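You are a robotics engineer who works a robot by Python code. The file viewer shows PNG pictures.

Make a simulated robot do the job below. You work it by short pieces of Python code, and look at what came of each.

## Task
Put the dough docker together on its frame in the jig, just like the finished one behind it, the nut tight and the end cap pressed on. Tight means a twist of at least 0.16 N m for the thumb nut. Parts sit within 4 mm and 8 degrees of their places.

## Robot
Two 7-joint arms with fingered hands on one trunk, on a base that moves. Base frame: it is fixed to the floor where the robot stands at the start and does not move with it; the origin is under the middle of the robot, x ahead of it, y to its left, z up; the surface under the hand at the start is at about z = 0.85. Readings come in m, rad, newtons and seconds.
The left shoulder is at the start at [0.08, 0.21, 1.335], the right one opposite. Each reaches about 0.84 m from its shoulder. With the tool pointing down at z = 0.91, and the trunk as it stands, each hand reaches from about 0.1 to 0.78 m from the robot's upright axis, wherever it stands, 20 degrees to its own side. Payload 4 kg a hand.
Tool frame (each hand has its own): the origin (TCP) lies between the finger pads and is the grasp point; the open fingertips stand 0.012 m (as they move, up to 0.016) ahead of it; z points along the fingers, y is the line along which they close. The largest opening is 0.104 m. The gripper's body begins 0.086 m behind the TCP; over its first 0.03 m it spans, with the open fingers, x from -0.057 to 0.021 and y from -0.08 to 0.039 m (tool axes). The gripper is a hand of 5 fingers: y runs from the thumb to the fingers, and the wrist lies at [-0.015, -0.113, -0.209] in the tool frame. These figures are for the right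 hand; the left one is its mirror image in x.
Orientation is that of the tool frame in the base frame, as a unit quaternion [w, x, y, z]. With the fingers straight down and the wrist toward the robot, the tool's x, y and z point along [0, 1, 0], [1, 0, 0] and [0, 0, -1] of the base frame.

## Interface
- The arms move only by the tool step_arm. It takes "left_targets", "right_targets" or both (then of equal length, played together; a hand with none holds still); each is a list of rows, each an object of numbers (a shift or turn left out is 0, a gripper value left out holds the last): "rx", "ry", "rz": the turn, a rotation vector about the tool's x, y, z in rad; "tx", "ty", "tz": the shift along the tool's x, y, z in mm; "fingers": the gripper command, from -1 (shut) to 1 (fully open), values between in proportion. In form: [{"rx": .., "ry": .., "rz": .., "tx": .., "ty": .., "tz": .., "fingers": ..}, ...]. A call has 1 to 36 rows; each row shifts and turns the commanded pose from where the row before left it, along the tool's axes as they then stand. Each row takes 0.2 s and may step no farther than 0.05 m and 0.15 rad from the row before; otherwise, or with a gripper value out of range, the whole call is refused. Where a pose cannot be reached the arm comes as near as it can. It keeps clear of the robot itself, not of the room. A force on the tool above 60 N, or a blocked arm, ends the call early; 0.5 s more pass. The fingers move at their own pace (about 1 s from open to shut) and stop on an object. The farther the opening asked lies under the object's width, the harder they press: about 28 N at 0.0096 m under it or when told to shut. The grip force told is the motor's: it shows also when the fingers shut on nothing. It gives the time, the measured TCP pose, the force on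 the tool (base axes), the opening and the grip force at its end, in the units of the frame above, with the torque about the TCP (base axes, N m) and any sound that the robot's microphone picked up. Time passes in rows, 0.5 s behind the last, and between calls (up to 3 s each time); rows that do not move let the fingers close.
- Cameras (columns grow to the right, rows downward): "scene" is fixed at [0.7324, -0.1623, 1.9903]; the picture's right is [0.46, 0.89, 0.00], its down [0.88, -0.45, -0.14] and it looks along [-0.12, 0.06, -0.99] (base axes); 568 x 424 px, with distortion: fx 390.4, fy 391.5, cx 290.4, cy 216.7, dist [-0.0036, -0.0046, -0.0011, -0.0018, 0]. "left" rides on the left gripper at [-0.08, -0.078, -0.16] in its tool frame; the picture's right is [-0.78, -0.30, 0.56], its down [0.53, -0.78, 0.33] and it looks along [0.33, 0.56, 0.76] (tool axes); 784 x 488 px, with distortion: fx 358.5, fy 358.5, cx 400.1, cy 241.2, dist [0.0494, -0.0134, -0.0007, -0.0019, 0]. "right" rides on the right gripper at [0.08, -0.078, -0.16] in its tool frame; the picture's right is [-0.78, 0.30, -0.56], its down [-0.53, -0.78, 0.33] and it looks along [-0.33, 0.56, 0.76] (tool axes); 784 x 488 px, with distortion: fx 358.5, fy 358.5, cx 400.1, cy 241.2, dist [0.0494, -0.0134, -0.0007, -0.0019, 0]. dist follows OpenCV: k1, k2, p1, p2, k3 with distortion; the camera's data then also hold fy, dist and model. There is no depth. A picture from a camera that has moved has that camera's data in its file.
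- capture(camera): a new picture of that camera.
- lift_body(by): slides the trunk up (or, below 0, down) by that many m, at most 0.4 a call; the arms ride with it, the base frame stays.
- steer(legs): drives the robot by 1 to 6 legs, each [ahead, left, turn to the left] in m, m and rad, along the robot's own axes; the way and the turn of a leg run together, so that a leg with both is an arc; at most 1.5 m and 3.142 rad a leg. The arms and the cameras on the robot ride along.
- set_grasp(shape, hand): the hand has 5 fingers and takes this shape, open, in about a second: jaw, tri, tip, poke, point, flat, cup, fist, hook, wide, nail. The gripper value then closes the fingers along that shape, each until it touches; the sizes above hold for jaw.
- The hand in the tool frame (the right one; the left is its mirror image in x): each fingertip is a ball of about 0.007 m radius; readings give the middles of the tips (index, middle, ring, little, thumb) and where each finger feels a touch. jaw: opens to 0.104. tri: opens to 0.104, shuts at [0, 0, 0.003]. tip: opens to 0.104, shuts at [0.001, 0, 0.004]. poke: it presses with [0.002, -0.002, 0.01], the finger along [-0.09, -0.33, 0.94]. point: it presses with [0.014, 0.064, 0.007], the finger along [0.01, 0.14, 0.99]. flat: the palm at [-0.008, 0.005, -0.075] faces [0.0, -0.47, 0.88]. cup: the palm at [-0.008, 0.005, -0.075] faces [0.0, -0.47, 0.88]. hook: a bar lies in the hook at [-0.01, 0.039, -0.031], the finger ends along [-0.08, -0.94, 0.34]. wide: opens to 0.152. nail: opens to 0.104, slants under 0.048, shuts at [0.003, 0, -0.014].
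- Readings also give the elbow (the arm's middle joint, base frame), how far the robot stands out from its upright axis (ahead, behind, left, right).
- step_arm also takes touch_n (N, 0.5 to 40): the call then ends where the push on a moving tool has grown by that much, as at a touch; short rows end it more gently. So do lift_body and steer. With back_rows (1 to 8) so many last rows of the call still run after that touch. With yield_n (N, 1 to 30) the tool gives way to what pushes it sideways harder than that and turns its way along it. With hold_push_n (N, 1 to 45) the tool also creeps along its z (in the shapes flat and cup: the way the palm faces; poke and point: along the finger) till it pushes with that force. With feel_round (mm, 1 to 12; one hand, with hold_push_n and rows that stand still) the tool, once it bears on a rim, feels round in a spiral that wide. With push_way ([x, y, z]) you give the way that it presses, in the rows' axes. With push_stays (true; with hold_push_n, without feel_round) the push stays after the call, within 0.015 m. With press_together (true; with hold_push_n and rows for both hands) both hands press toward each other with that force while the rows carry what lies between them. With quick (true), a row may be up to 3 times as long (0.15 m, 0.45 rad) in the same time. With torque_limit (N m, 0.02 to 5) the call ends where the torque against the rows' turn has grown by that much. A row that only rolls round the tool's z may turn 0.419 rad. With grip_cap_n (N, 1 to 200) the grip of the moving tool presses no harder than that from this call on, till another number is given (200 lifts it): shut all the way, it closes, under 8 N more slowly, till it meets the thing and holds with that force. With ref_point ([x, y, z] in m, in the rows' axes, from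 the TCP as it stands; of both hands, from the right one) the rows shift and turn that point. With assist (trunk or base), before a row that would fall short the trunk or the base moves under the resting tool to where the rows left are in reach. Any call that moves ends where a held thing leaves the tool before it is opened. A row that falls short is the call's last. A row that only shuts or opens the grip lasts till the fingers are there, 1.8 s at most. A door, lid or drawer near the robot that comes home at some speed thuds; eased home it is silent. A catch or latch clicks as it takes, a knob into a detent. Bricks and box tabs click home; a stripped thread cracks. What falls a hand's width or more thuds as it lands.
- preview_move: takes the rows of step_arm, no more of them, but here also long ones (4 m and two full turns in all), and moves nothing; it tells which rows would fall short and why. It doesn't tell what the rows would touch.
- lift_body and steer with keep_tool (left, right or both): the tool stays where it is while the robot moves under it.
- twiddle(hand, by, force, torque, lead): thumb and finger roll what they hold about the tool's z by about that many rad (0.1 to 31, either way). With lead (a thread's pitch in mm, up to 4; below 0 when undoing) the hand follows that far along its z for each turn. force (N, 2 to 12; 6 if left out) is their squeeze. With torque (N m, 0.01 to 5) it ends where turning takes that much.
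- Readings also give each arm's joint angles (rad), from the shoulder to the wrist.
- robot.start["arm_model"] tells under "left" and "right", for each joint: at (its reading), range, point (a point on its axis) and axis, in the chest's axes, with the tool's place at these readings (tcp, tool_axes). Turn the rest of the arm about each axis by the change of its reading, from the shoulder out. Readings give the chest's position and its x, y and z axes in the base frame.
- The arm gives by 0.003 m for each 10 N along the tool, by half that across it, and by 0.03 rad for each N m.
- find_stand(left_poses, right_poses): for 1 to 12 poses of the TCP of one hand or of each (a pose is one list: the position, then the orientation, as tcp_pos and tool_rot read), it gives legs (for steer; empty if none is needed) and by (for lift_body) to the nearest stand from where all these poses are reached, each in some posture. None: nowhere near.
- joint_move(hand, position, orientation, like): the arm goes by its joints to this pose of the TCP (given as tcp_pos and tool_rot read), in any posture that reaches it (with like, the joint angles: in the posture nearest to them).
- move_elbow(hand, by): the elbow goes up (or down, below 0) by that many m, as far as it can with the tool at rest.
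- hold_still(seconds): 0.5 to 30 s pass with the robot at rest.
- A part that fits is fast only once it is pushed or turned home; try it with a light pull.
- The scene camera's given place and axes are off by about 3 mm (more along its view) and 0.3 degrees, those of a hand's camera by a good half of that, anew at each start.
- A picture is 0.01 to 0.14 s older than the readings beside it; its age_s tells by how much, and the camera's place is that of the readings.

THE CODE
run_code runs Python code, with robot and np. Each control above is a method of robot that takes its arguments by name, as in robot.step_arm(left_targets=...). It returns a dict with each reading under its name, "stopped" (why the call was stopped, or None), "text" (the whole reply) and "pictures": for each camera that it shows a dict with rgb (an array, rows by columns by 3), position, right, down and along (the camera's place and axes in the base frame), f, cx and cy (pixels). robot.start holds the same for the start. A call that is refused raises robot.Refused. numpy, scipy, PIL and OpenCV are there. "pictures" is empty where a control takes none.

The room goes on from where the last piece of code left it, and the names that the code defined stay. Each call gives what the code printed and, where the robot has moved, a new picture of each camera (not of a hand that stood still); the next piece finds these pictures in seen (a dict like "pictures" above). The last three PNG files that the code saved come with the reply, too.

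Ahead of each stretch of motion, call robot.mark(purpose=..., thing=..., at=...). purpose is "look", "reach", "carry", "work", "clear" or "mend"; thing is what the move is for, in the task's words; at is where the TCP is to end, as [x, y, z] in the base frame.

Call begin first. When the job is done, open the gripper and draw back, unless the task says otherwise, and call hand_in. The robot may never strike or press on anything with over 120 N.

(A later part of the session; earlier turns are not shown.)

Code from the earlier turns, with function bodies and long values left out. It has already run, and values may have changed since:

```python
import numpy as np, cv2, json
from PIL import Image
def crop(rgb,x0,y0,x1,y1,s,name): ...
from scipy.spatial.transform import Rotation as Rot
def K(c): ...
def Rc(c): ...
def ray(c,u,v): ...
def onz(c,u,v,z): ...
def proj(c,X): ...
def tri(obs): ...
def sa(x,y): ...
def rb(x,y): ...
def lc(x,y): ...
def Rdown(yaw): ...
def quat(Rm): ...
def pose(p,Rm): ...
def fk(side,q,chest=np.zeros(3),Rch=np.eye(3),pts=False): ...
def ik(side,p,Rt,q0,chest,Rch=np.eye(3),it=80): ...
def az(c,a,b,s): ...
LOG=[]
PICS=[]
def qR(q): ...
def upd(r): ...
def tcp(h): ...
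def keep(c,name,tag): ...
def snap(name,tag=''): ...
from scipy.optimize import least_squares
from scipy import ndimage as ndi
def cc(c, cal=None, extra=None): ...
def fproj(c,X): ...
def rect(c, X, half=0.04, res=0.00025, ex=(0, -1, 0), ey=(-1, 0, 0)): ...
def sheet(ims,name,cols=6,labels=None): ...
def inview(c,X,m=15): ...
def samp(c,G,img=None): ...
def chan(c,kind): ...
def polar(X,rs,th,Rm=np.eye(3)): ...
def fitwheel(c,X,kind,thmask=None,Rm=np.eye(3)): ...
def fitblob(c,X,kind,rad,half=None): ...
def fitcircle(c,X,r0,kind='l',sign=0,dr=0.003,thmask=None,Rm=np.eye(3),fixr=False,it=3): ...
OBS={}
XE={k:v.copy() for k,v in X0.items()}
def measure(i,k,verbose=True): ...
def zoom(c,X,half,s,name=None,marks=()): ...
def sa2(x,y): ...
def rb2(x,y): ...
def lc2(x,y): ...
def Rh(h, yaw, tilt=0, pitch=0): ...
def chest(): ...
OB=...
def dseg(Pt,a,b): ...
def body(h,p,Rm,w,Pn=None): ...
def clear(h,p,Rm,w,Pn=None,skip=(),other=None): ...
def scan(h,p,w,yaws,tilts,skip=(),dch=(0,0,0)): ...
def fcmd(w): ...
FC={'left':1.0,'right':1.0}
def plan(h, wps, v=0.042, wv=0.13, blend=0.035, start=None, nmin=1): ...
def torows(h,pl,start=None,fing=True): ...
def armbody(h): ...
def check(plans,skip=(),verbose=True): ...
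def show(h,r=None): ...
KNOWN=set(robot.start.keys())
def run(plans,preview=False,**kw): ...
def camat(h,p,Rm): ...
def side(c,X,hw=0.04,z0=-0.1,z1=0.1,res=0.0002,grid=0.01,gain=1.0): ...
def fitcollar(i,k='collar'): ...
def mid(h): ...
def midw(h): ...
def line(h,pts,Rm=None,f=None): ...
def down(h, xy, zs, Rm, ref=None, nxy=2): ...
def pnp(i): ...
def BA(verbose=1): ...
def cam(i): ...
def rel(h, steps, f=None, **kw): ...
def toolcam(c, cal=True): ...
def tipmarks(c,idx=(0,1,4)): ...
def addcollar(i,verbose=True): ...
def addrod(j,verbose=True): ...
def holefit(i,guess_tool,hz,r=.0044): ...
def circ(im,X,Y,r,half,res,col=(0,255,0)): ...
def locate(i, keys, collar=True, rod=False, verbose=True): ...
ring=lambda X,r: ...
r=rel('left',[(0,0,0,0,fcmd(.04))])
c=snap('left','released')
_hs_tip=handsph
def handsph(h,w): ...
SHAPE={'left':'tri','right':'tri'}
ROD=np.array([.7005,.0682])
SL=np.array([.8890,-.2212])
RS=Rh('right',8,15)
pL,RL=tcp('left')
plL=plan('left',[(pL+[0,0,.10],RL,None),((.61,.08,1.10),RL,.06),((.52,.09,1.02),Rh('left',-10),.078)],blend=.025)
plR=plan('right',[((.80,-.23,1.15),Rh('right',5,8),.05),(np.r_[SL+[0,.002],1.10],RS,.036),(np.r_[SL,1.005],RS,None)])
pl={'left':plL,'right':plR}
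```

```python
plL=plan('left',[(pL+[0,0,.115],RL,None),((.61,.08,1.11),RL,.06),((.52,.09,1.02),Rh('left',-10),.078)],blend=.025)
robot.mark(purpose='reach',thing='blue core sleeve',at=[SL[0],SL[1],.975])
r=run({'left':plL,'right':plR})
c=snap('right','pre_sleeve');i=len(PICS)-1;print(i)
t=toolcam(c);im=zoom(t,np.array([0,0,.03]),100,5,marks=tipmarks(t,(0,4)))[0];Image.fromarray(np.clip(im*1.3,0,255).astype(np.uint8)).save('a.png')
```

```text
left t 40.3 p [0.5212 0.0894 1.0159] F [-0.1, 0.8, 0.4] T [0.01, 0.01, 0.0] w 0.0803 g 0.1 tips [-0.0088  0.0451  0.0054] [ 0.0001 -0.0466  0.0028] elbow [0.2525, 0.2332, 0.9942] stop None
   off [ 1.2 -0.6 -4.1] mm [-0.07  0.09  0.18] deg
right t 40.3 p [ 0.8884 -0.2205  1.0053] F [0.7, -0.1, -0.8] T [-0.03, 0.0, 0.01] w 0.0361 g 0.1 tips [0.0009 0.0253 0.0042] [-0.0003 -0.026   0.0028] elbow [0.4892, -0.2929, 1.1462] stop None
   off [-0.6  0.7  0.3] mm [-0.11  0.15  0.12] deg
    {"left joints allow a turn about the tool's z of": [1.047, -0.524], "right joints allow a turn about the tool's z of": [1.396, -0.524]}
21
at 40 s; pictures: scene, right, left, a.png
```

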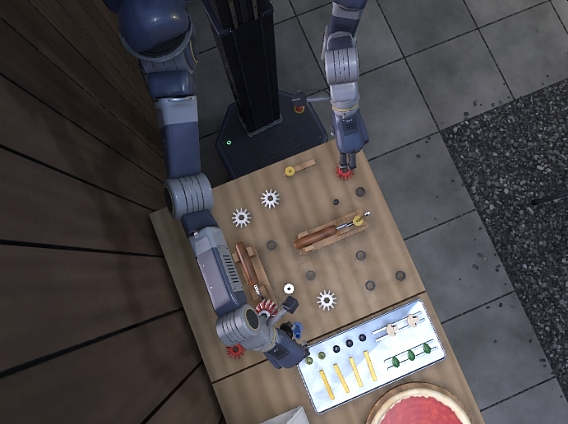

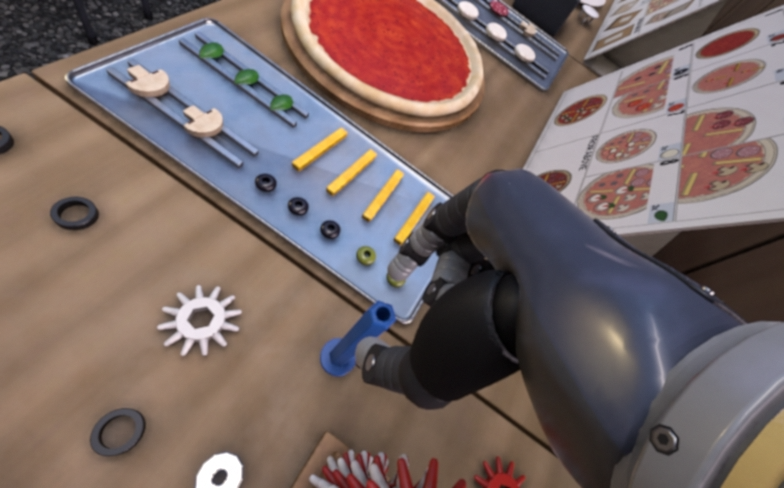

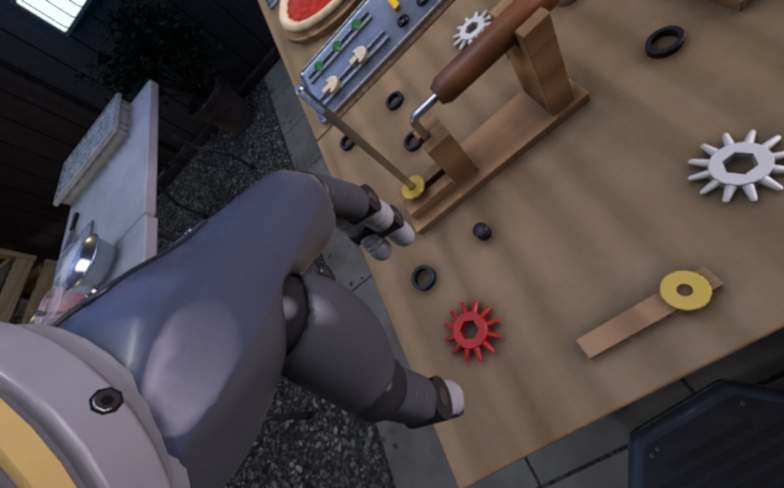

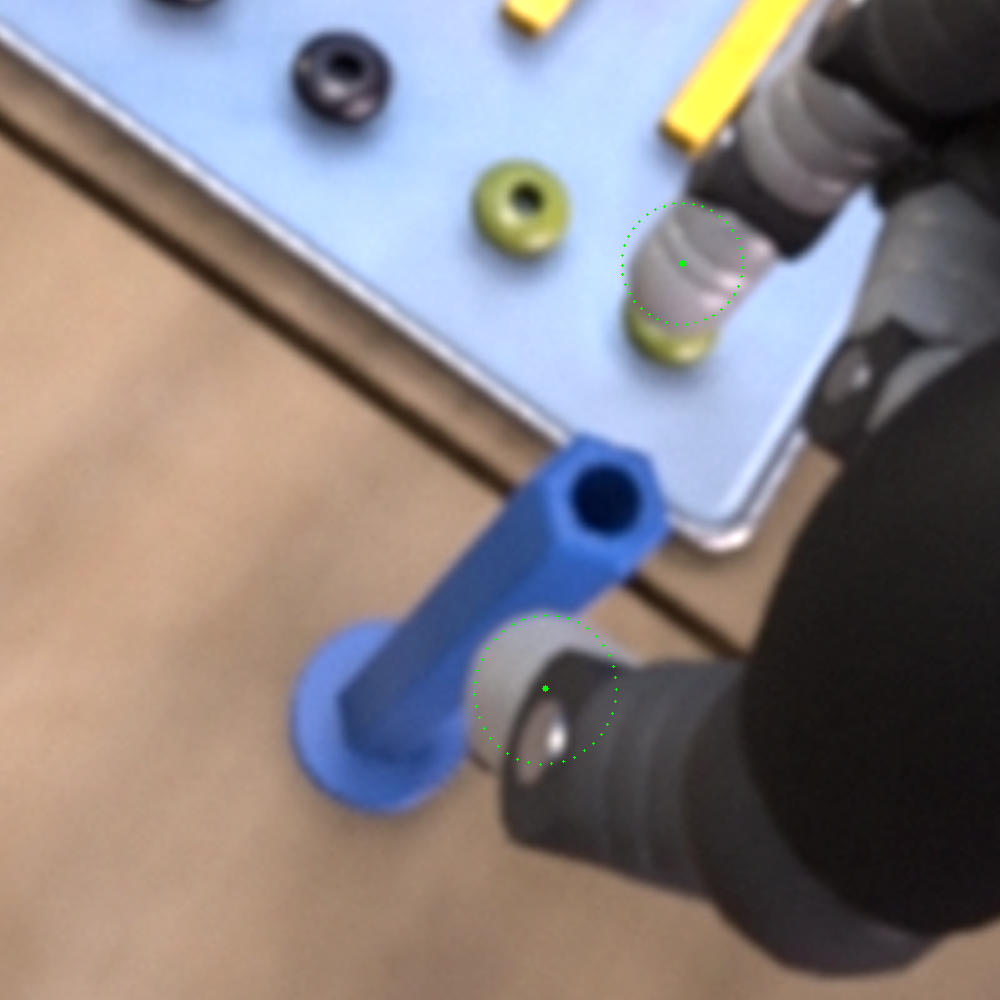

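```python
iR=21;snap('left','wait');iL=len(PICS)-1
for k in['w_d','s6','s3']:measure(iR,k)
for k in['r_a','s4','cap','s2','wash1','s6','w_d']:measure(iL,k)
addrod(iL)
# olives as landmarks
ol={'o1':[(21,265,182),(16,498,108),(3,569,112)],'o2':[(21,298,206),(16,525,89),(3,597,95)],'o3':[(21,330,229),(16,552,68),(3,626,76)],'o4':[(21,366,255),(16,586,43),(3,662,53)]}
for k,o in ol.items():XE[k],e=tri([(cam(j),u,v) for j,u,v in o]);print(k,XE[k],e)
_meas=measure
def measure(i,k,verbose=True):
    if k[0]!='o':return _meas(i,k,verbose)
    c=cc(PICS[i]);X=XE[k];d=X-c['position'];d/=np.linalg.norm(d);ex=np.cross(d,[0,0,1.]);ex/=np.linalg.norm(ex);ey=np.cross(d,ex)
    im,G=rect(c,X,.0165,.00025,ex,ey);I=-ndi.gaussian_filter(im[...,2].astype(float),1.2)
    bg=np.median(np.r_[I[0],I[-1],I[:,0],I[:,-1]]);fg=np.percentile(I,90)
    m=ndi.binary_fill_holes(ndi.binary_closing(I>bg+.5*(fg-bg),iterations=3));l,n=ndi.label(m);kk=l[l.shape[0]//2-6:l.shape[0]//2+7,l.shape[1]//2-6:l.shape[1]//2+7];kk=np.argmax(np.bincount(kk.ravel())[1:])+1 if kk.max()>0 else 1
    m=l==kk;Y=G[m].mean(0);OBS[(i,k)]=fproj(c,Y)
    if verbose:print(k,i,np.round((Y-X)*1e3,1),round(np.sqrt(m.sum()/np.pi)*.25,1))
    return Y
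for j in(1,2,3,4,16,17,18,21):
    for k in ol:
        if inview(PICS[j],XE[k],14):measure(j,k,j in(21,3))
XE['sl_top']=np.r_[SL,.984];XE['sl_fl']=np.r_[SL,.853]
for j in(21,4,1,0):
    c=cc(PICS[j]);Y,a,q=fitcircle(c,XE['sl_top'],.0044,'w',1,.003);print('top',j,Y,a,q);OBS[(j,'sl_top')]=fproj(c,Y)
for j in(21,3,16,17,2,4):
    c=cc(PICS[j]);d=XE['sl_fl']-c['position'];a0=np.arctan2(d[1],d[0])
    Y,a,q=fitcircle(c,XE['sl_fl'],.016,'b',-1,.004,thmask=lambda th:np.cos(th-a0)<0.75);print('fl',j,Y,a,q);OBS[(j,'sl_fl')]=fproj(c,Y)
BA();print(XE['sl_top'],XE['sl_fl'],XE['rod_top'],XE['collar'],[XE[k] for k in ol])
c=cam(21);im=np.clip(rect(c,XE['sl_top'],.014,.00004)[0]*1.3,0,255).astype(np.uint8).copy();Image.fromarray(im).save('a.png')
```

```text
w_d 21 [0.4 0.4 0. ] (np.float64(14.7), np.float64(39.4))
s6 21 [ 0.5  0.2 -0. ] 15.2
s3 21 [ 0.2  0.1 -0. ] 14.7
r_a 22 [0.9 0.  0. ] (np.float64(13.1), np.float64(18.1))
s4 22 [1.  0.1 0. ] 15.1
cap 22 [ 0.8 -0.  -0. ] 9.7
s2 22 [0.  1.1 0. ] 15.5
wash1 22 [ 0.9  0.7 -0. ] (np.float64(13.9), np.float64(0.06))
s6 22 [-0.1 -0.3  0. ] 15.6
w_d 22 [-0.4  0.3  0. ] (np.float64(14.5), np.float64(15.6))
rod 22 [-1.2 -0.2  0. ] 3.16 0.19
o1 [ 0.9967 -0.0696  0.86  ] [array([-0.2,  0.8]), array([-0.3, -0.1]), array([-0.2, -0.2])]
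o2 [ 0.994  -0.1097  0.858 ] [array([-0.2,  1.3]), array([-0.5, -0.3]), array([-0.3, -0.2])]
o3 [ 0.9916 -0.1491  0.8581] [array([-0.2,  0.9]), array([-0.2, -0.3]), array([-0.4, -0. ])]
o4 [ 0.9885 -0.1944  0.8573] [array([-0.1,  1.1]), array([-0.3, -0.7]), array([-0.6,  0.4])]
o1 3 [-1.6 -0.2 -1.2] 10.3
o2 3 [-0.8 -0.4 -0.5] 10.2
o3 3 [-1.8 -1.  -0.9] 10.5
o4 3 [-1.2 -0.4 -0.8] 10.1
o1 21 [-0.3 -0.9 -0.5] 10.5
o2 21 [0.2 0.2 0.1] 10.6
o3 21 [-0.7 -0.3 -0.5] 10.8
o4 21 [-0.6  0.2 -0.4] 10.8
top 21 [ 0.8903 -0.2217  0.984 ] 0.0042102979936698166 0.09620773309118436
top 4 [ 0.8908 -0.2208  0.984 ] 0.003420437365058136 0.1842984530358479
top 1 [ 0.8884 -0.2226  0.984 ] 0.0034625137995246036 0.18487022136323758
top 0 [ 0.8902 -0.2224  0.984 ] 0.00384035815742923 0.13181599725025078
fl 21 [ 0.8907 -0.2216  0.853 ] 0.01608061273031874 0.22180944940176117
fl 3 [ 0.8892 -0.2224  0.853 ] 0.01608027673970661 0.21335330571588487
fl 16 [ 0.8909 -0.2215  0.853 ] 0.016019379349487904 0.29488782801330016
fl 17 [ 0.8908 -0.2205  0.853 ] 0.016025111767619518 0.17354667527079853
fl 2 [ 0.8902 -0.2214  0.853 ] 0.016059296447488568 0.21341151479597212
fl 4 [ 0.8914 -0.2207  0.853 ] 0.015884225274538755 0.3375875638374269
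rms 0.67 worst [((21, 'o4'), [7.6, -0.2]), ((1, 'o4'), [-6.3, -1.6]), ((4, 'o4'), [-0.1, -4.4]), ((3, 'cap'), [1.0, -0.3]), ((4, 'sl_top'), [1.0, 0.5])]
scene [ 1.4  0.5 -4.7  5.9  0.8  4.3] [2.4 2.6 1.6 2.3 2.1 1.4]
left [-0.5  1.7  1.4  2.1  3.  -0.2] [0.8 0.7 0.7 1.  1.1 1.1]
right [ 0.6  1.   1.1  1.8 -2.9  0.2] [0.9 0.9 0.9 1.5 1.6 1.4]
pe rms [0.3711 0.388  0.548  0.5249 0.5231 0.5366]
[ 0.8908 -0.2219  0.9832] [ 0.8911 -0.2217  0.8522] [0.7009 0.0681 1.0519] [0.7011 0.0691 0.887 ] [array([ 0.9981, -0.0694,  0.8566]), array([ 0.9949, -0.1093,  0.8571]), array([ 0.9914, -0.1493,  0.8569]), array([ 0.9918, -0.1959,  0.8526])]
at 40 s; pictures: a.png
```

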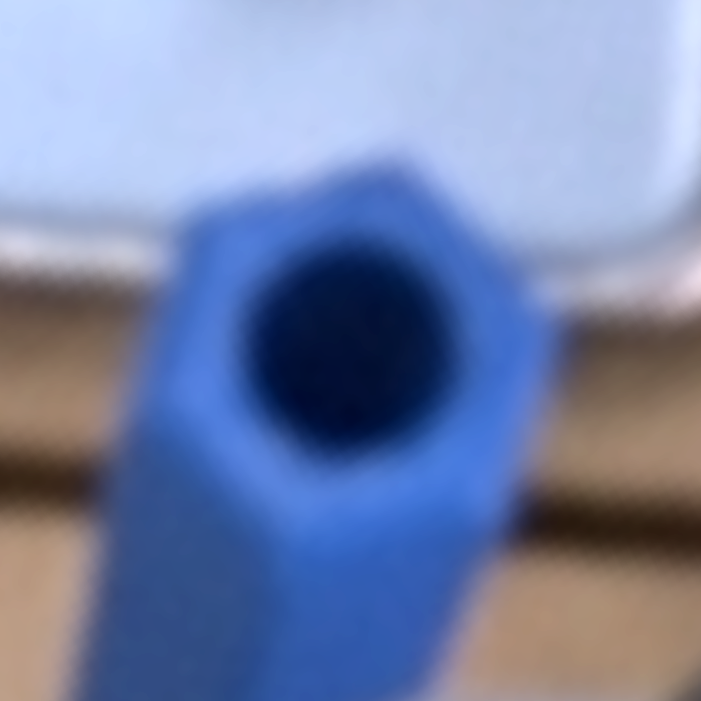

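```python
for j in(21,1,4):OBS.pop((j,'o4'),None)
BA(0)
TOFF={'left':np.zeros(3),'right':np.zeros(3)}
def toolpose(i):
    c=cam(i);t=toolcam(PICS[i]);Rm=Rc(c).T@Rc(t);return c['position']-Rm@(t['position']+TOFF[PICS[i]['name']]),Rm
def runfrom(h,start,pl,tail=(),**kw):
    rows=torows(h,pl,start=start)+list(tail);r=robot.step_arm(**{h+'_targets':rows},**kw);upd(r);LOG.append(r);FC[h]=pl[-1][2];show(h)
    ex={k:v for k,v in r.items() if k not in KNOWN and 'joints allow' not in k and not k.startswith('stopped')}
    if ex:print('   ',ex)
    return r
st=toolpose(21);print(st[0],tcp('right')[0])
RS=Rh('right',12,15);g=np.array([.0003,-.0003,.005]);tg=XE['sl_top']-[0,0,.012]-RS@g
pl=plan('right',[(tg+[0,0,.018],RS,None),(tg,RS,None)],v=.012,start=st,blend=.006);check({'right':pl},skip=('sleeve',))
r=runfrom('right',st,pl)
c=snap('right','at_sleeve');i=len(PICS)-1;locate(i,['w_d','s6','s3','o1','o2','o3'],collar=False)
p,Rm=toolpose(i);print('grip point off',((p+Rm@g)-(XE['sl_top']-[0,0,.012]))*1e3)
t=toolcam(c);im=zoom(t,np.array([0,0,.01]),70,7,marks=tipmarks(t,(0,4)))[0];Image.fromarray(np.clip(im*1.3,0,255).astype(np.uint8)).save('a.png')
```

```text
[ 0.8879 -0.2198  1.0047] [ 0.8884 -0.2205  1.0053]
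clearance {'right': (np.float64(0.018), 'roller', 'hand', 4)} ik 0.0002 rows 5
right t 41.7 p [ 0.8919 -0.2239  0.9772] F [-0.8, 0.6, -0.3] T [-0.01, 0.01, -0.02] w 0.0361 g 0.1 tips [0.0009 0.0253 0.0042] [-0.0003 -0.026   0.0028] elbow [0.4906, -0.283, 1.1522] stop None
pic 23 pe [ 0.1  0.7 -0.9  0.7 -0.1  0.7] {'w_d': 0.37, 's6': 0.03, 's3': 0.11, 'o1': 0.01, 'o2': 0.09, 'o3': 0.13}
grip point off [-0.0101  0.2968  2.4012]
at 42 s; pictures: scene, right, a.png
```

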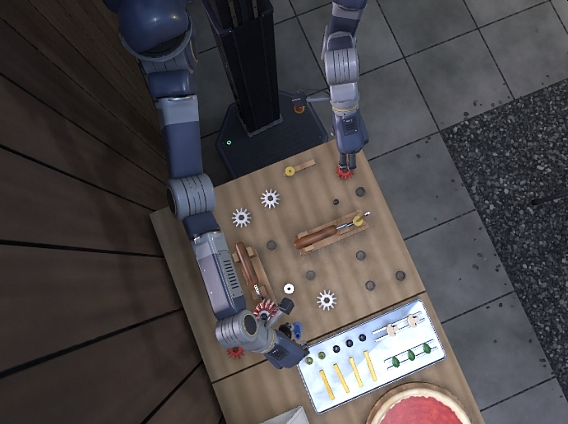

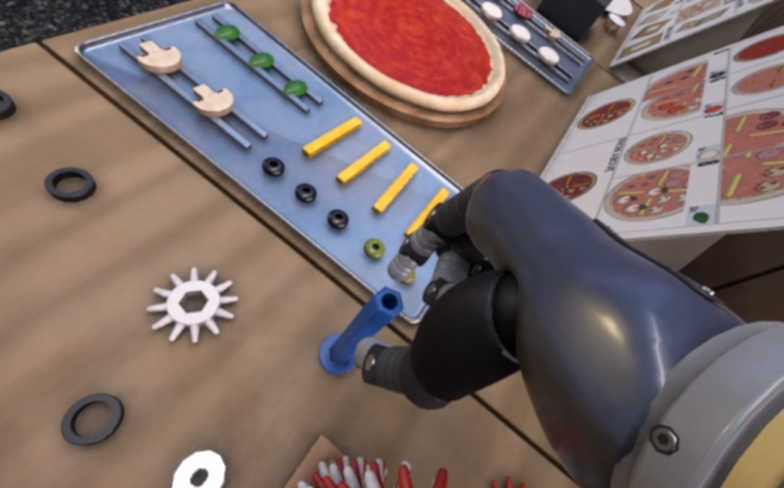

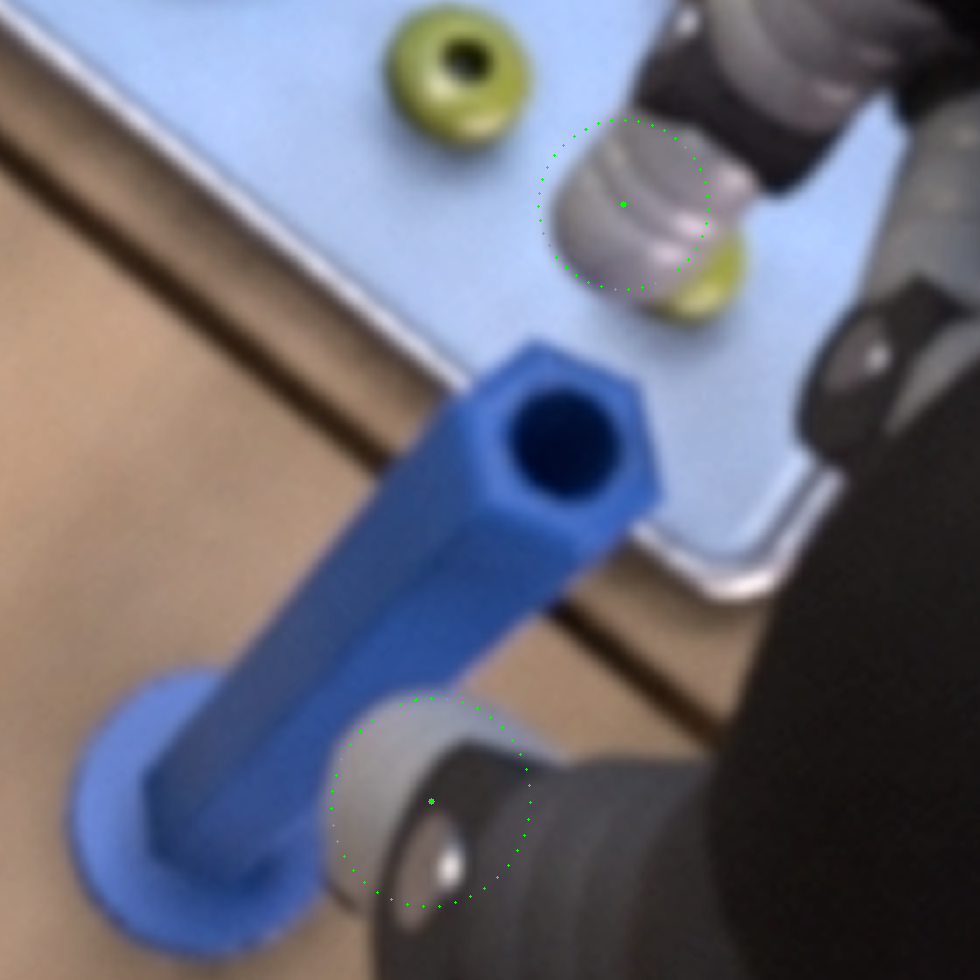

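```python
r=rel('right',[(0,-.2,-3),(0,0,0,0,-1),(0,0,0),(0,0,0)],grip_cap_n=6)
c=snap('right','grip_sleeve');i=len(PICS)-1;locate(i,['w_d','s6','s3','o1','o2','o3'],collar=False);c=cam(i)
d=XE['sl_fl']-c['position'];a0=np.arctan2(d[1],d[0])
print('top',fitcircle(c,XE['sl_top'],.0043,'w',1,.003),'fl',fitcircle(c,XE['sl_fl'],.016,'b',-1,.003,thmask=lambda th:(np.sin(th-a0)>-0.2)&(np.cos(th-a0)<.75),fixr=True),XE['sl_top'],XE['sl_fl'])
t=toolcam(PICS[i]);im=zoom(t,np.array([0,0,.01]),70,7,marks=tipmarks(t,(0,4)))[0];Image.fromarray(np.clip(im*1.3,0,255).astype(np.uint8)).save('a.png')
```

```text
right t 43.9 p [ 0.8924 -0.2239  0.9758] F [0.0, 0.3, 0.3] T [-0.02, 0.01, -0.02] w 0.0123 g 5.7 tips [0.0022 0.0118 0.0041] [-0.0004 -0.0146  0.0033] elbow [0.4926, -0.2846, 1.1498] stop None
    {'left_mean force': [-0.01, 0.26, 0.18], 'right_mean force': [-0.01, -0.17, 0.03], 'right_touch': [[0.0009, 0.0074, 0.0043], None, None, None, [0.0014, -0.0087, 0.003]]}
pic 24 pe [-0.7  0.3 -0.3  0.2  0.6  1.3] {'w_d': 0.27, 's6': 0.05, 's3': 0.08, 'o1': 0.03, 'o2': 0.18, 'o3': 0.1}
top (array([ 0.8895, -0.2215,  0.983 ]), np.float64(0.004283074880964951), np.float64(0.0414230367648553)) fl (array([ 0.8894, -0.2212,  0.8524]), 0.016, np.float64(0.1482737164292401)) [ 0.8908 -0.222   0.983 ] [ 0.8909 -0.2217  0.8524]
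at 44 s; pictures: scene, right, a.png
```

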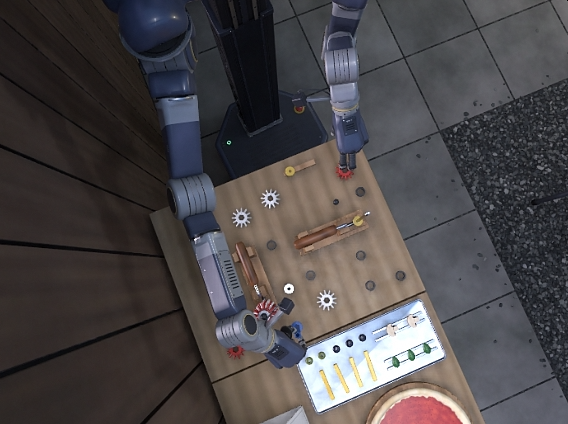

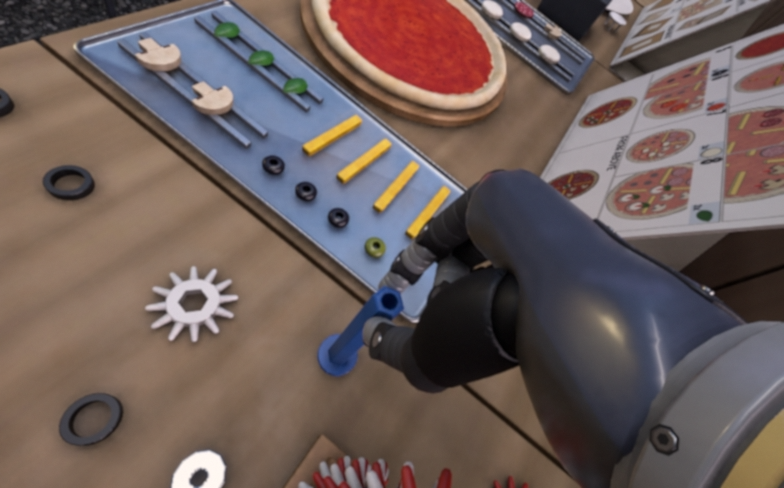

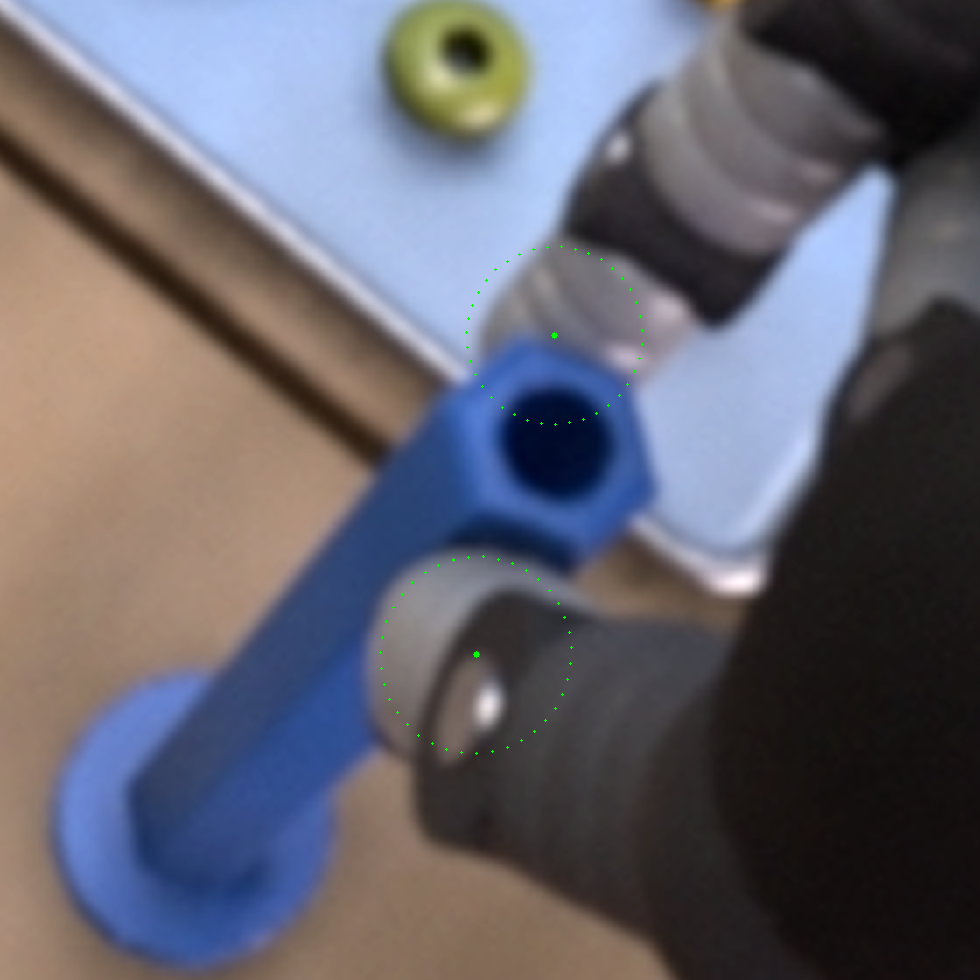

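```python
p,Rm=toolpose(24);top_t=Rm.T@(np.array([.8895,-.2215,.983])-p);fl_t=Rm.T@(np.array([.8894,-.2212,.8524])-p);bot_t=Rm.T@(np.array([.8894,-.2212,.850])-p);print(top_t,fl_t)
R2=Rot.from_euler('z',13,degrees=True).as_matrix()@Rm
tg=XE['rod_top']+[0,0,.013]-R2@bot_t
wps=[(p+[0,0,.05],Rm,None),(p+[-.01,.03,.15],Rm,None),((.79,-.06,1.215),R2,None),(tg+[.015,-.02,.02],R2,None),(tg,R2,None)]
pl=plan('right',wps,v=.032,start=(p,Rm),blend=.03);check({'right':pl},skip=('sleeve',))
robot.mark(purpose='carry',thing='blue core sleeve',at=[float(tg[0]),float(tg[1]),1.013])
r=runfrom('right',(p,Rm),pl)
c=snap('right','sleeve_over');i=len(PICS)-1;print(i)
t=toolcam(PICS[i]);im=zoom(t,np.array([0,0,.05]),80,6,marks=[top_t,fl_t])[0];Image.fromarray(np.clip(im*1.3,0,255).astype(np.uint8)).save('a.png')
c=snap('left','sleeve_side');print(len(PICS)-1)
```

```text
[ 0.0041 -0.0016 -0.0067] [-0.0296 -0.0025  0.1195]
clearance {'right': (np.float64(0.028), 'roller', 'hand', 0)} ik 0.0002 rows 18
right t 48.5 p [0.7033 0.0655 1.1898] F [1.1, -0.3, -1.2] T [0.02, -0.01, -0.01] w 0.0119 g 6.0 tips [0.0026 0.0111 0.0039] [ 0.0016 -0.0149  0.0039] elbow [0.5189, -0.2123, 1.1668] stop None
    {'right_touch': [[0.0018, 0.0067, 0.0039], None, None, None, [0.0013, -0.0093, 0.003]]}
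25
26
at 49 s; pictures: scene, right, a.png
```

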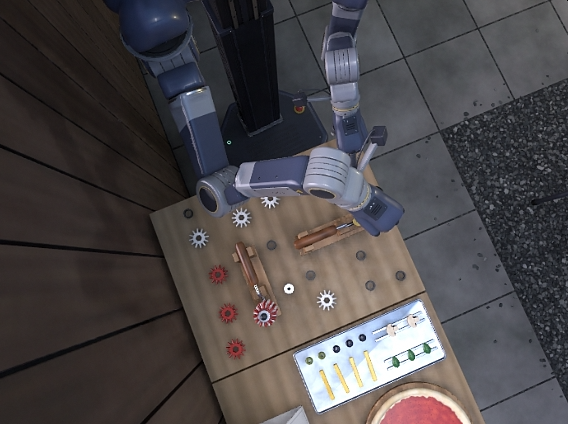

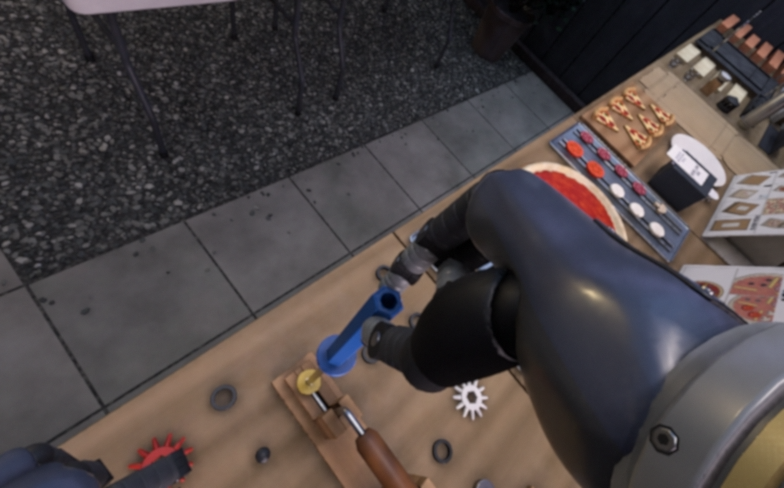

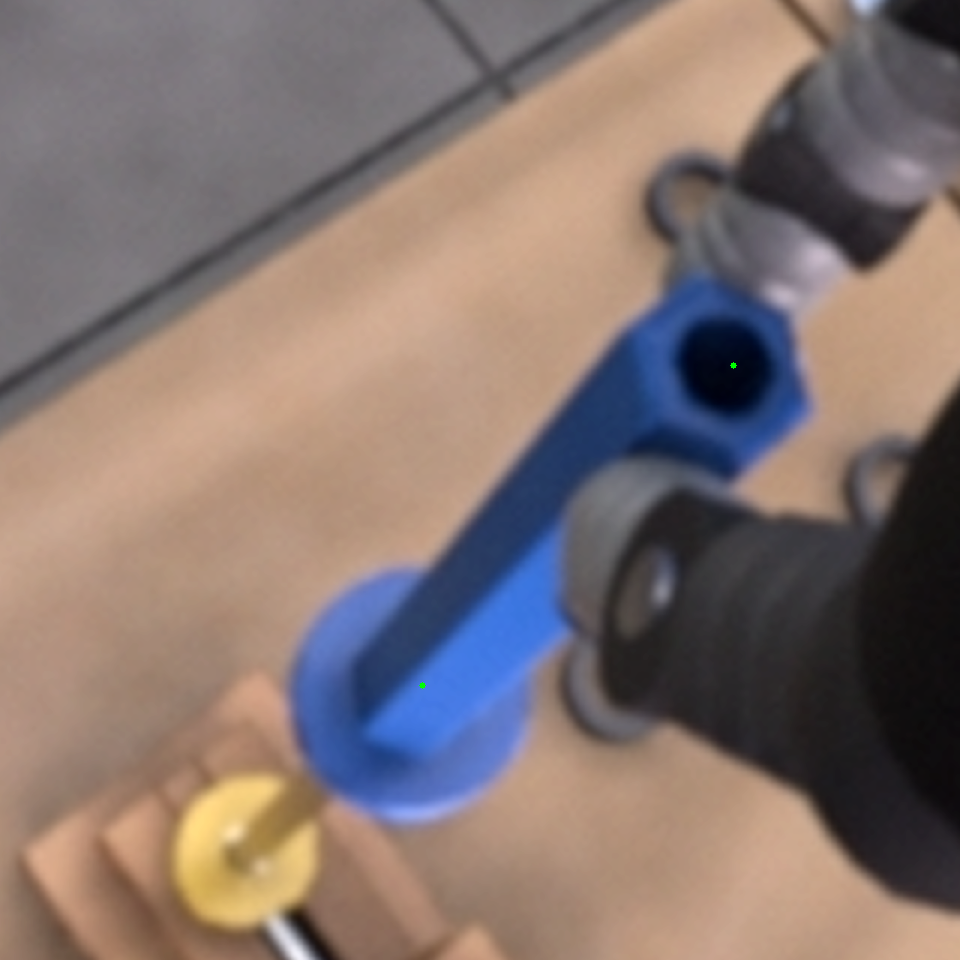

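```python
locate(25,['w_d','s3','s4','cap'],collar=False);locate(26,['r_a','s4','cap','s2','wash1','s6'],collar=False,rod=True)
def sleevefit(i):
    p,Rm=toolpose(i);c=cam(i);X=p+Rm@fl_t;d=X-c['position'];a0=np.arctan2(d[1],d[0])
    T_,a,q=fitcircle(c,p+Rm@top_t,.0043,'w',1,.002);F2,a2,q2=fitcircle(c,X,.016,'b',-1,.003,thmask=lambda th:(np.sin(th-a0)>-0.2)&(np.cos(th-a0)<.75)|(np.cos(th-a0)<-.3),fixr=True)
    print('top',T_,round(q,2),'flange',F2,round(q2,2));return T_,F2
T_,F2=sleevefit(25);print('need',(XE['rod_top']-F2)*1e3)
c=cam(26)
im1=zoom(c,XE['rod_top']+[0,0,.01],40,12,marks=[ring(F2,.016),ring(F2-[0,0,.0025],.016),ring(XE['rod_top'],.003)])[0]
im2=zoom(cam(25),F2,40,12,marks=[ring(F2,.016),XE['collar']+np.outer(np.linspace(0,1,40),XE['rod_top']-XE['collar']),ring(XE['collar']+[0,0,.003],.014)])[0]
sheet([np.clip(x*1.3,0,255).astype(np.uint8) for x in(im1,im2)],'a.png',2)
```

```text
pic 25 pe [ 0.1 -0.4 -0.4 -0.6  0.   0.7] {'w_d': 0.06, 's3': 0.08, 's4': 0.1, 'cap': 0.19}
pic 26 pe [-0.1  0.1 -0.9 -0.3  0.1 -2.4] {'r_a': 0.08, 's4': 0.14, 'cap': 0.18, 's2': 0.14, 'wash1': 0.11, 's6': 0.09, 'rod_top': 0.16}
top [0.6986 0.0682 1.1972] 0.08 flange [0.6971 0.0675 1.0666] 0.17
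need [  3.74     0.5499 -14.7586]
at 49 s; pictures: a.png
```

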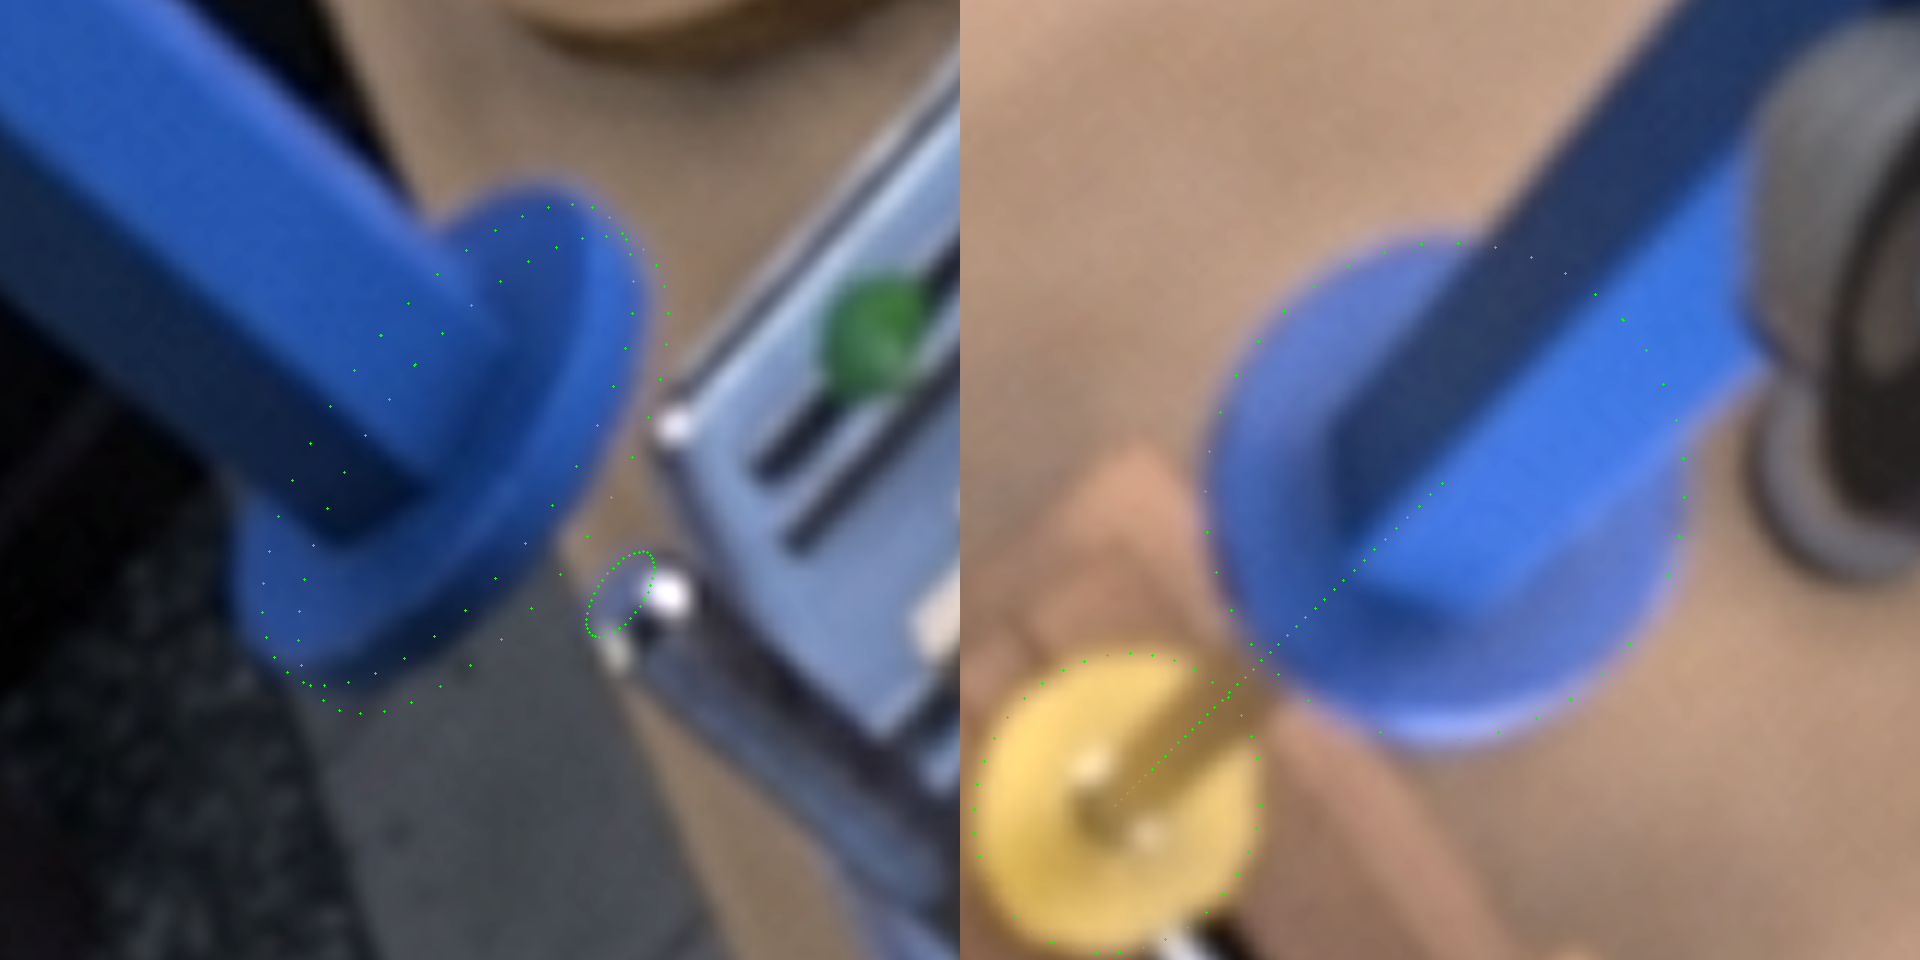

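```python
def silfit(c,X,r,hh,kind='b',sign=-1,mask=None,dr=3.5):
    # fit the outline of an upright short cylinder (radius r, half height hh, middle X); returns the pixel of its middle
    th=np.linspace(0,2*np.pi,120,endpoint=False);pts=np.r_[ring2(X+[0,0,hh],r,th),ring2(X-[0,0,hh],r,th)];uv=fproj(c,pts).astype(np.float32)
    hull=cv2.convexHull(uv)[:,0].astype(float);hull=np.r_[hull,hull[:1]];s=np.r_[0,np.cumsum(np.linalg.norm(np.diff(hull,axis=0),axis=1))];u=np.linspace(0,s[-1],90,endpoint=False)
    Q=np.c_[np.interp(u,s,hull[:,0]),np.interp(u,s,hull[:,1])];T=np.roll(Q,-1,0)-np.roll(Q,1,0);N=np.c_[T[:,1],-T[:,0]];N/=np.linalg.norm(N,axis=1)[:,None];c0=fproj(c,X)
    if ((Q-c0)*N).sum()<0:N=-N
    if mask is not None:m=mask(Q-c0);Q,N=Q[m],N[m]
    im=chan(c,kind);sh=np.zeros(2)
    for it in range(3):
        ts=np.arange(-dr,dr,.1);G=(Q+sh)[None]+ts[:,None,None]*N[None];I=cv2.remap(im,G[...,0].astype(np.float32),G[...,1].astype(np.float32),cv2.INTER_CUBIC)
        g=ndi.gaussian_filter1d(I,3,axis=0,order=1,mode='nearest');g=np.abs(g) if sign==0 else g*sign;d=ts[g.argmax(0)]
        o=least_squares(lambda p:np.r_[N@p[:2]+p[2]-d,p[2]*1.5],[0,0,0],loss='cauchy',f_scale=.3);sh+=o.x[:2];dr=max(1.8,dr*.7)
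    return c0+sh,o.x[2],np.median(np.abs(o.fun))
def ring2(X,r,th):return np.array(X)+r*np.c_[np.cos(th),np.sin(th),0*th]
def flange2(iR,iL,X):
    obs=[]
    for j in(iR,iL):
        c=cam(j);up=fproj(c,X+[0,0,.01])-fproj(c,X);up/=np.linalg.norm(up)
        uv,gr,q=silfit(c,X,.016,.0017,mask=lambda D:(D@up)/np.linalg.norm(D,axis=1)<.35);print(j,uv-fproj(c,X),round(gr,2),round(q,2));obs.append((c,*uv))
    return tri(obs)
X,e=flange2(25,26,F2);print(X,e,'need',(XE['rod_top']-X)*1e3)
```

```text
25 [ 0.1763 -0.1966] -0.02 0.19
26 [-0.7043 -0.5488] -0.28 0.22
[0.6972 0.0676 1.0671] [array([-0., -0.]), array([ 0., -0.])] need [  3.6914   0.5267 -15.3166]
at 49 s; pictures: none, as the robot has not moved
```

```python
r=rel('right',[(2.5,.35,-4),(1.2,.17,-4),(0,0,-2)])
snap('right','sl2');snap('left','sl2');iR=len(PICS)-2;iL=iR+1
locate(iR,['w_d','s3','s4','cap'],collar=False);locate(iL,['r_a','s4','cap','s2','wash1','s6'],collar=False)
T_,F2=sleevefit(iR);X,e=flange2(iR,iL,F2+[0,0,.0005]);print(X,e,'need',(XE['rod_top']-X)*1e3)
c=cam(iL);im1=zoom(c,XE['rod_top']+[0,0,.005],40,12,marks=[ring(X+[0,0,.0017],.016),ring(X-[0,0,.0017],.016),ring(XE['rod_top'],.003)])[0];Image.fromarray(np.clip(im1*1.3,0,255).astype(np.uint8)).save('a.png')
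```

```text
right t 49.4 p [0.7077 0.0666 1.1805] F [-0.7, 0.6, -0.2] T [-0.02, -0.02, 0.01] w 0.0119 g 5.4 tips [0.0026 0.0111 0.0039] [ 0.0016 -0.0149  0.0039] elbow [0.5167, -0.2144, 1.1608] stop None
    {'right_touch': [[0.0016, 0.0068, 0.0036], None, None, None, [0.0006, -0.0086, 0.0024]]}
pic 27 pe [ 0.2  0.1 -0.4  0.2 -0.1  1.7] {'w_d': 0.08, 's3': 0.06, 's4': 0.05, 'cap': 0.23}
pic 28 pe [-0.2  0.4 -0.7 -0.8 -0.4 -1.6] {'r_a': 0.12, 's4': 0.08, 'cap': 0.1, 's2': 0.1, 'wash1': 0.05, 's6': 0.07}
top [0.7034 0.0693 1.1877] 0.08 flange [0.7022 0.0681 1.0571] 0.24
27 [ 0.4267 -0.2413] 0.07 0.23
28 [0.4651 0.5027] -0.48 0.29
[0.7027 0.0682 1.0569] [array([-0.1, -0.1]), array([ 0.1, -0.1])] need [-1.8726 -0.0551 -5.039 ]
at 49 s; pictures: scene, right, a.png
```

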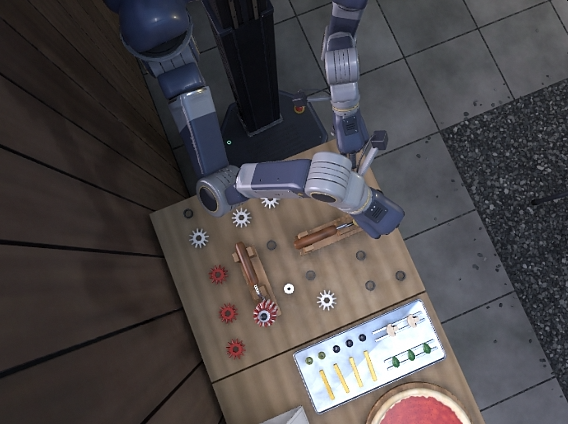

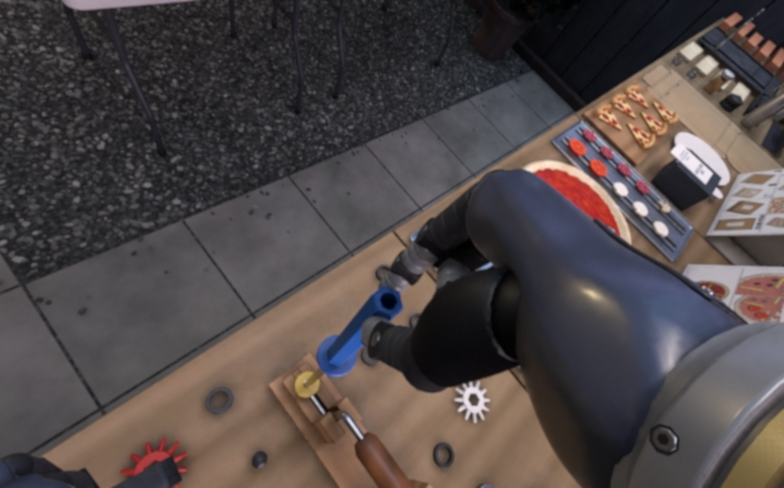

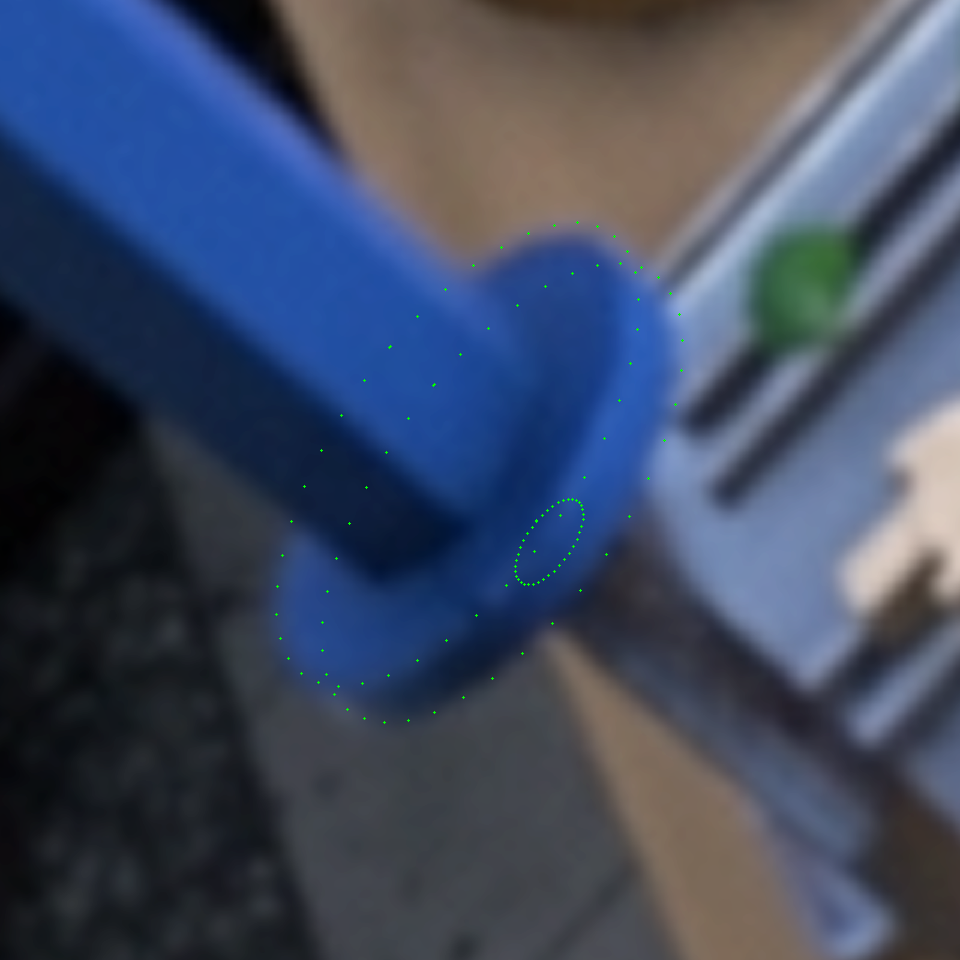

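```python
snap('right','sl2b');iR=len(PICS)-1;locate(iR,['w_d','s3','s4','cap'],collar=False);T_,F2=sleevefit(iR)
dx=XE['rod_top']-F2-[.0003,0,0];print(dx*1e3)
if np.abs(dx[:2]).max()<.003:
    r=rel('right',[(dx[0]*1e3,dx[1]*1e3,-1),(0,0,-1),(0,0,-1),(0,0,-1),(0,0,-1.2),(0,0,-1.5),(0,0,-2),(0,0,-3),(0,0,-4)],touch_n=1.5)
    snap('right','sl3');iR=len(PICS)-1;locate(iR,['w_d','s3','s4','cap'],collar=False);T_,F2=sleevefit(iR)
    snap('left','sl3');c=cc(PICS[-1]);im1=zoom(c,XE['rod_top']+[0,0,.005],60,8)[0];Image.fromarray(np.clip(im1*1.3,0,255).astype(np.uint8)).save('a.png')
```

```text
pic 29 pe [ 0.2  0.1 -0.4  0.2 -0.1  1.7] {'w_d': 0.09, 's3': 0.06, 's4': 0.06, 'cap': 0.25}
top [0.7034 0.0693 1.1878] 0.06 flange [0.7022 0.0681 1.0572] 0.21
[-1.6318 -0.0078 -5.3516]
right t 51.7 p [0.7062 0.0675 1.163 ] F [0.5, -1.1, 0.0] T [-0.01, 0.02, 0.03] w 0.0119 g 6.3 tips [0.0026 0.0111 0.0039] [ 0.0016 -0.0149  0.0039] elbow [0.5095, -0.2196, 1.1482] stop None
    {'right_touch': [[0.0011, 0.0069, 0.0033], None, None, None, [0.0008, -0.0094, 0.003]]}
pic 30 pe [ 0.   0.1 -0.1  0.2 -0.1 -0. ] {'w_d': 0.03, 's3': 0.03, 's4': 0.06, 'cap': 0.08}
top [0.7031 0.0684 1.1716] 0.08 flange [0.7012 0.0676 1.041 ] 0.17
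at 52 s; pictures: scene, right, a.png
```

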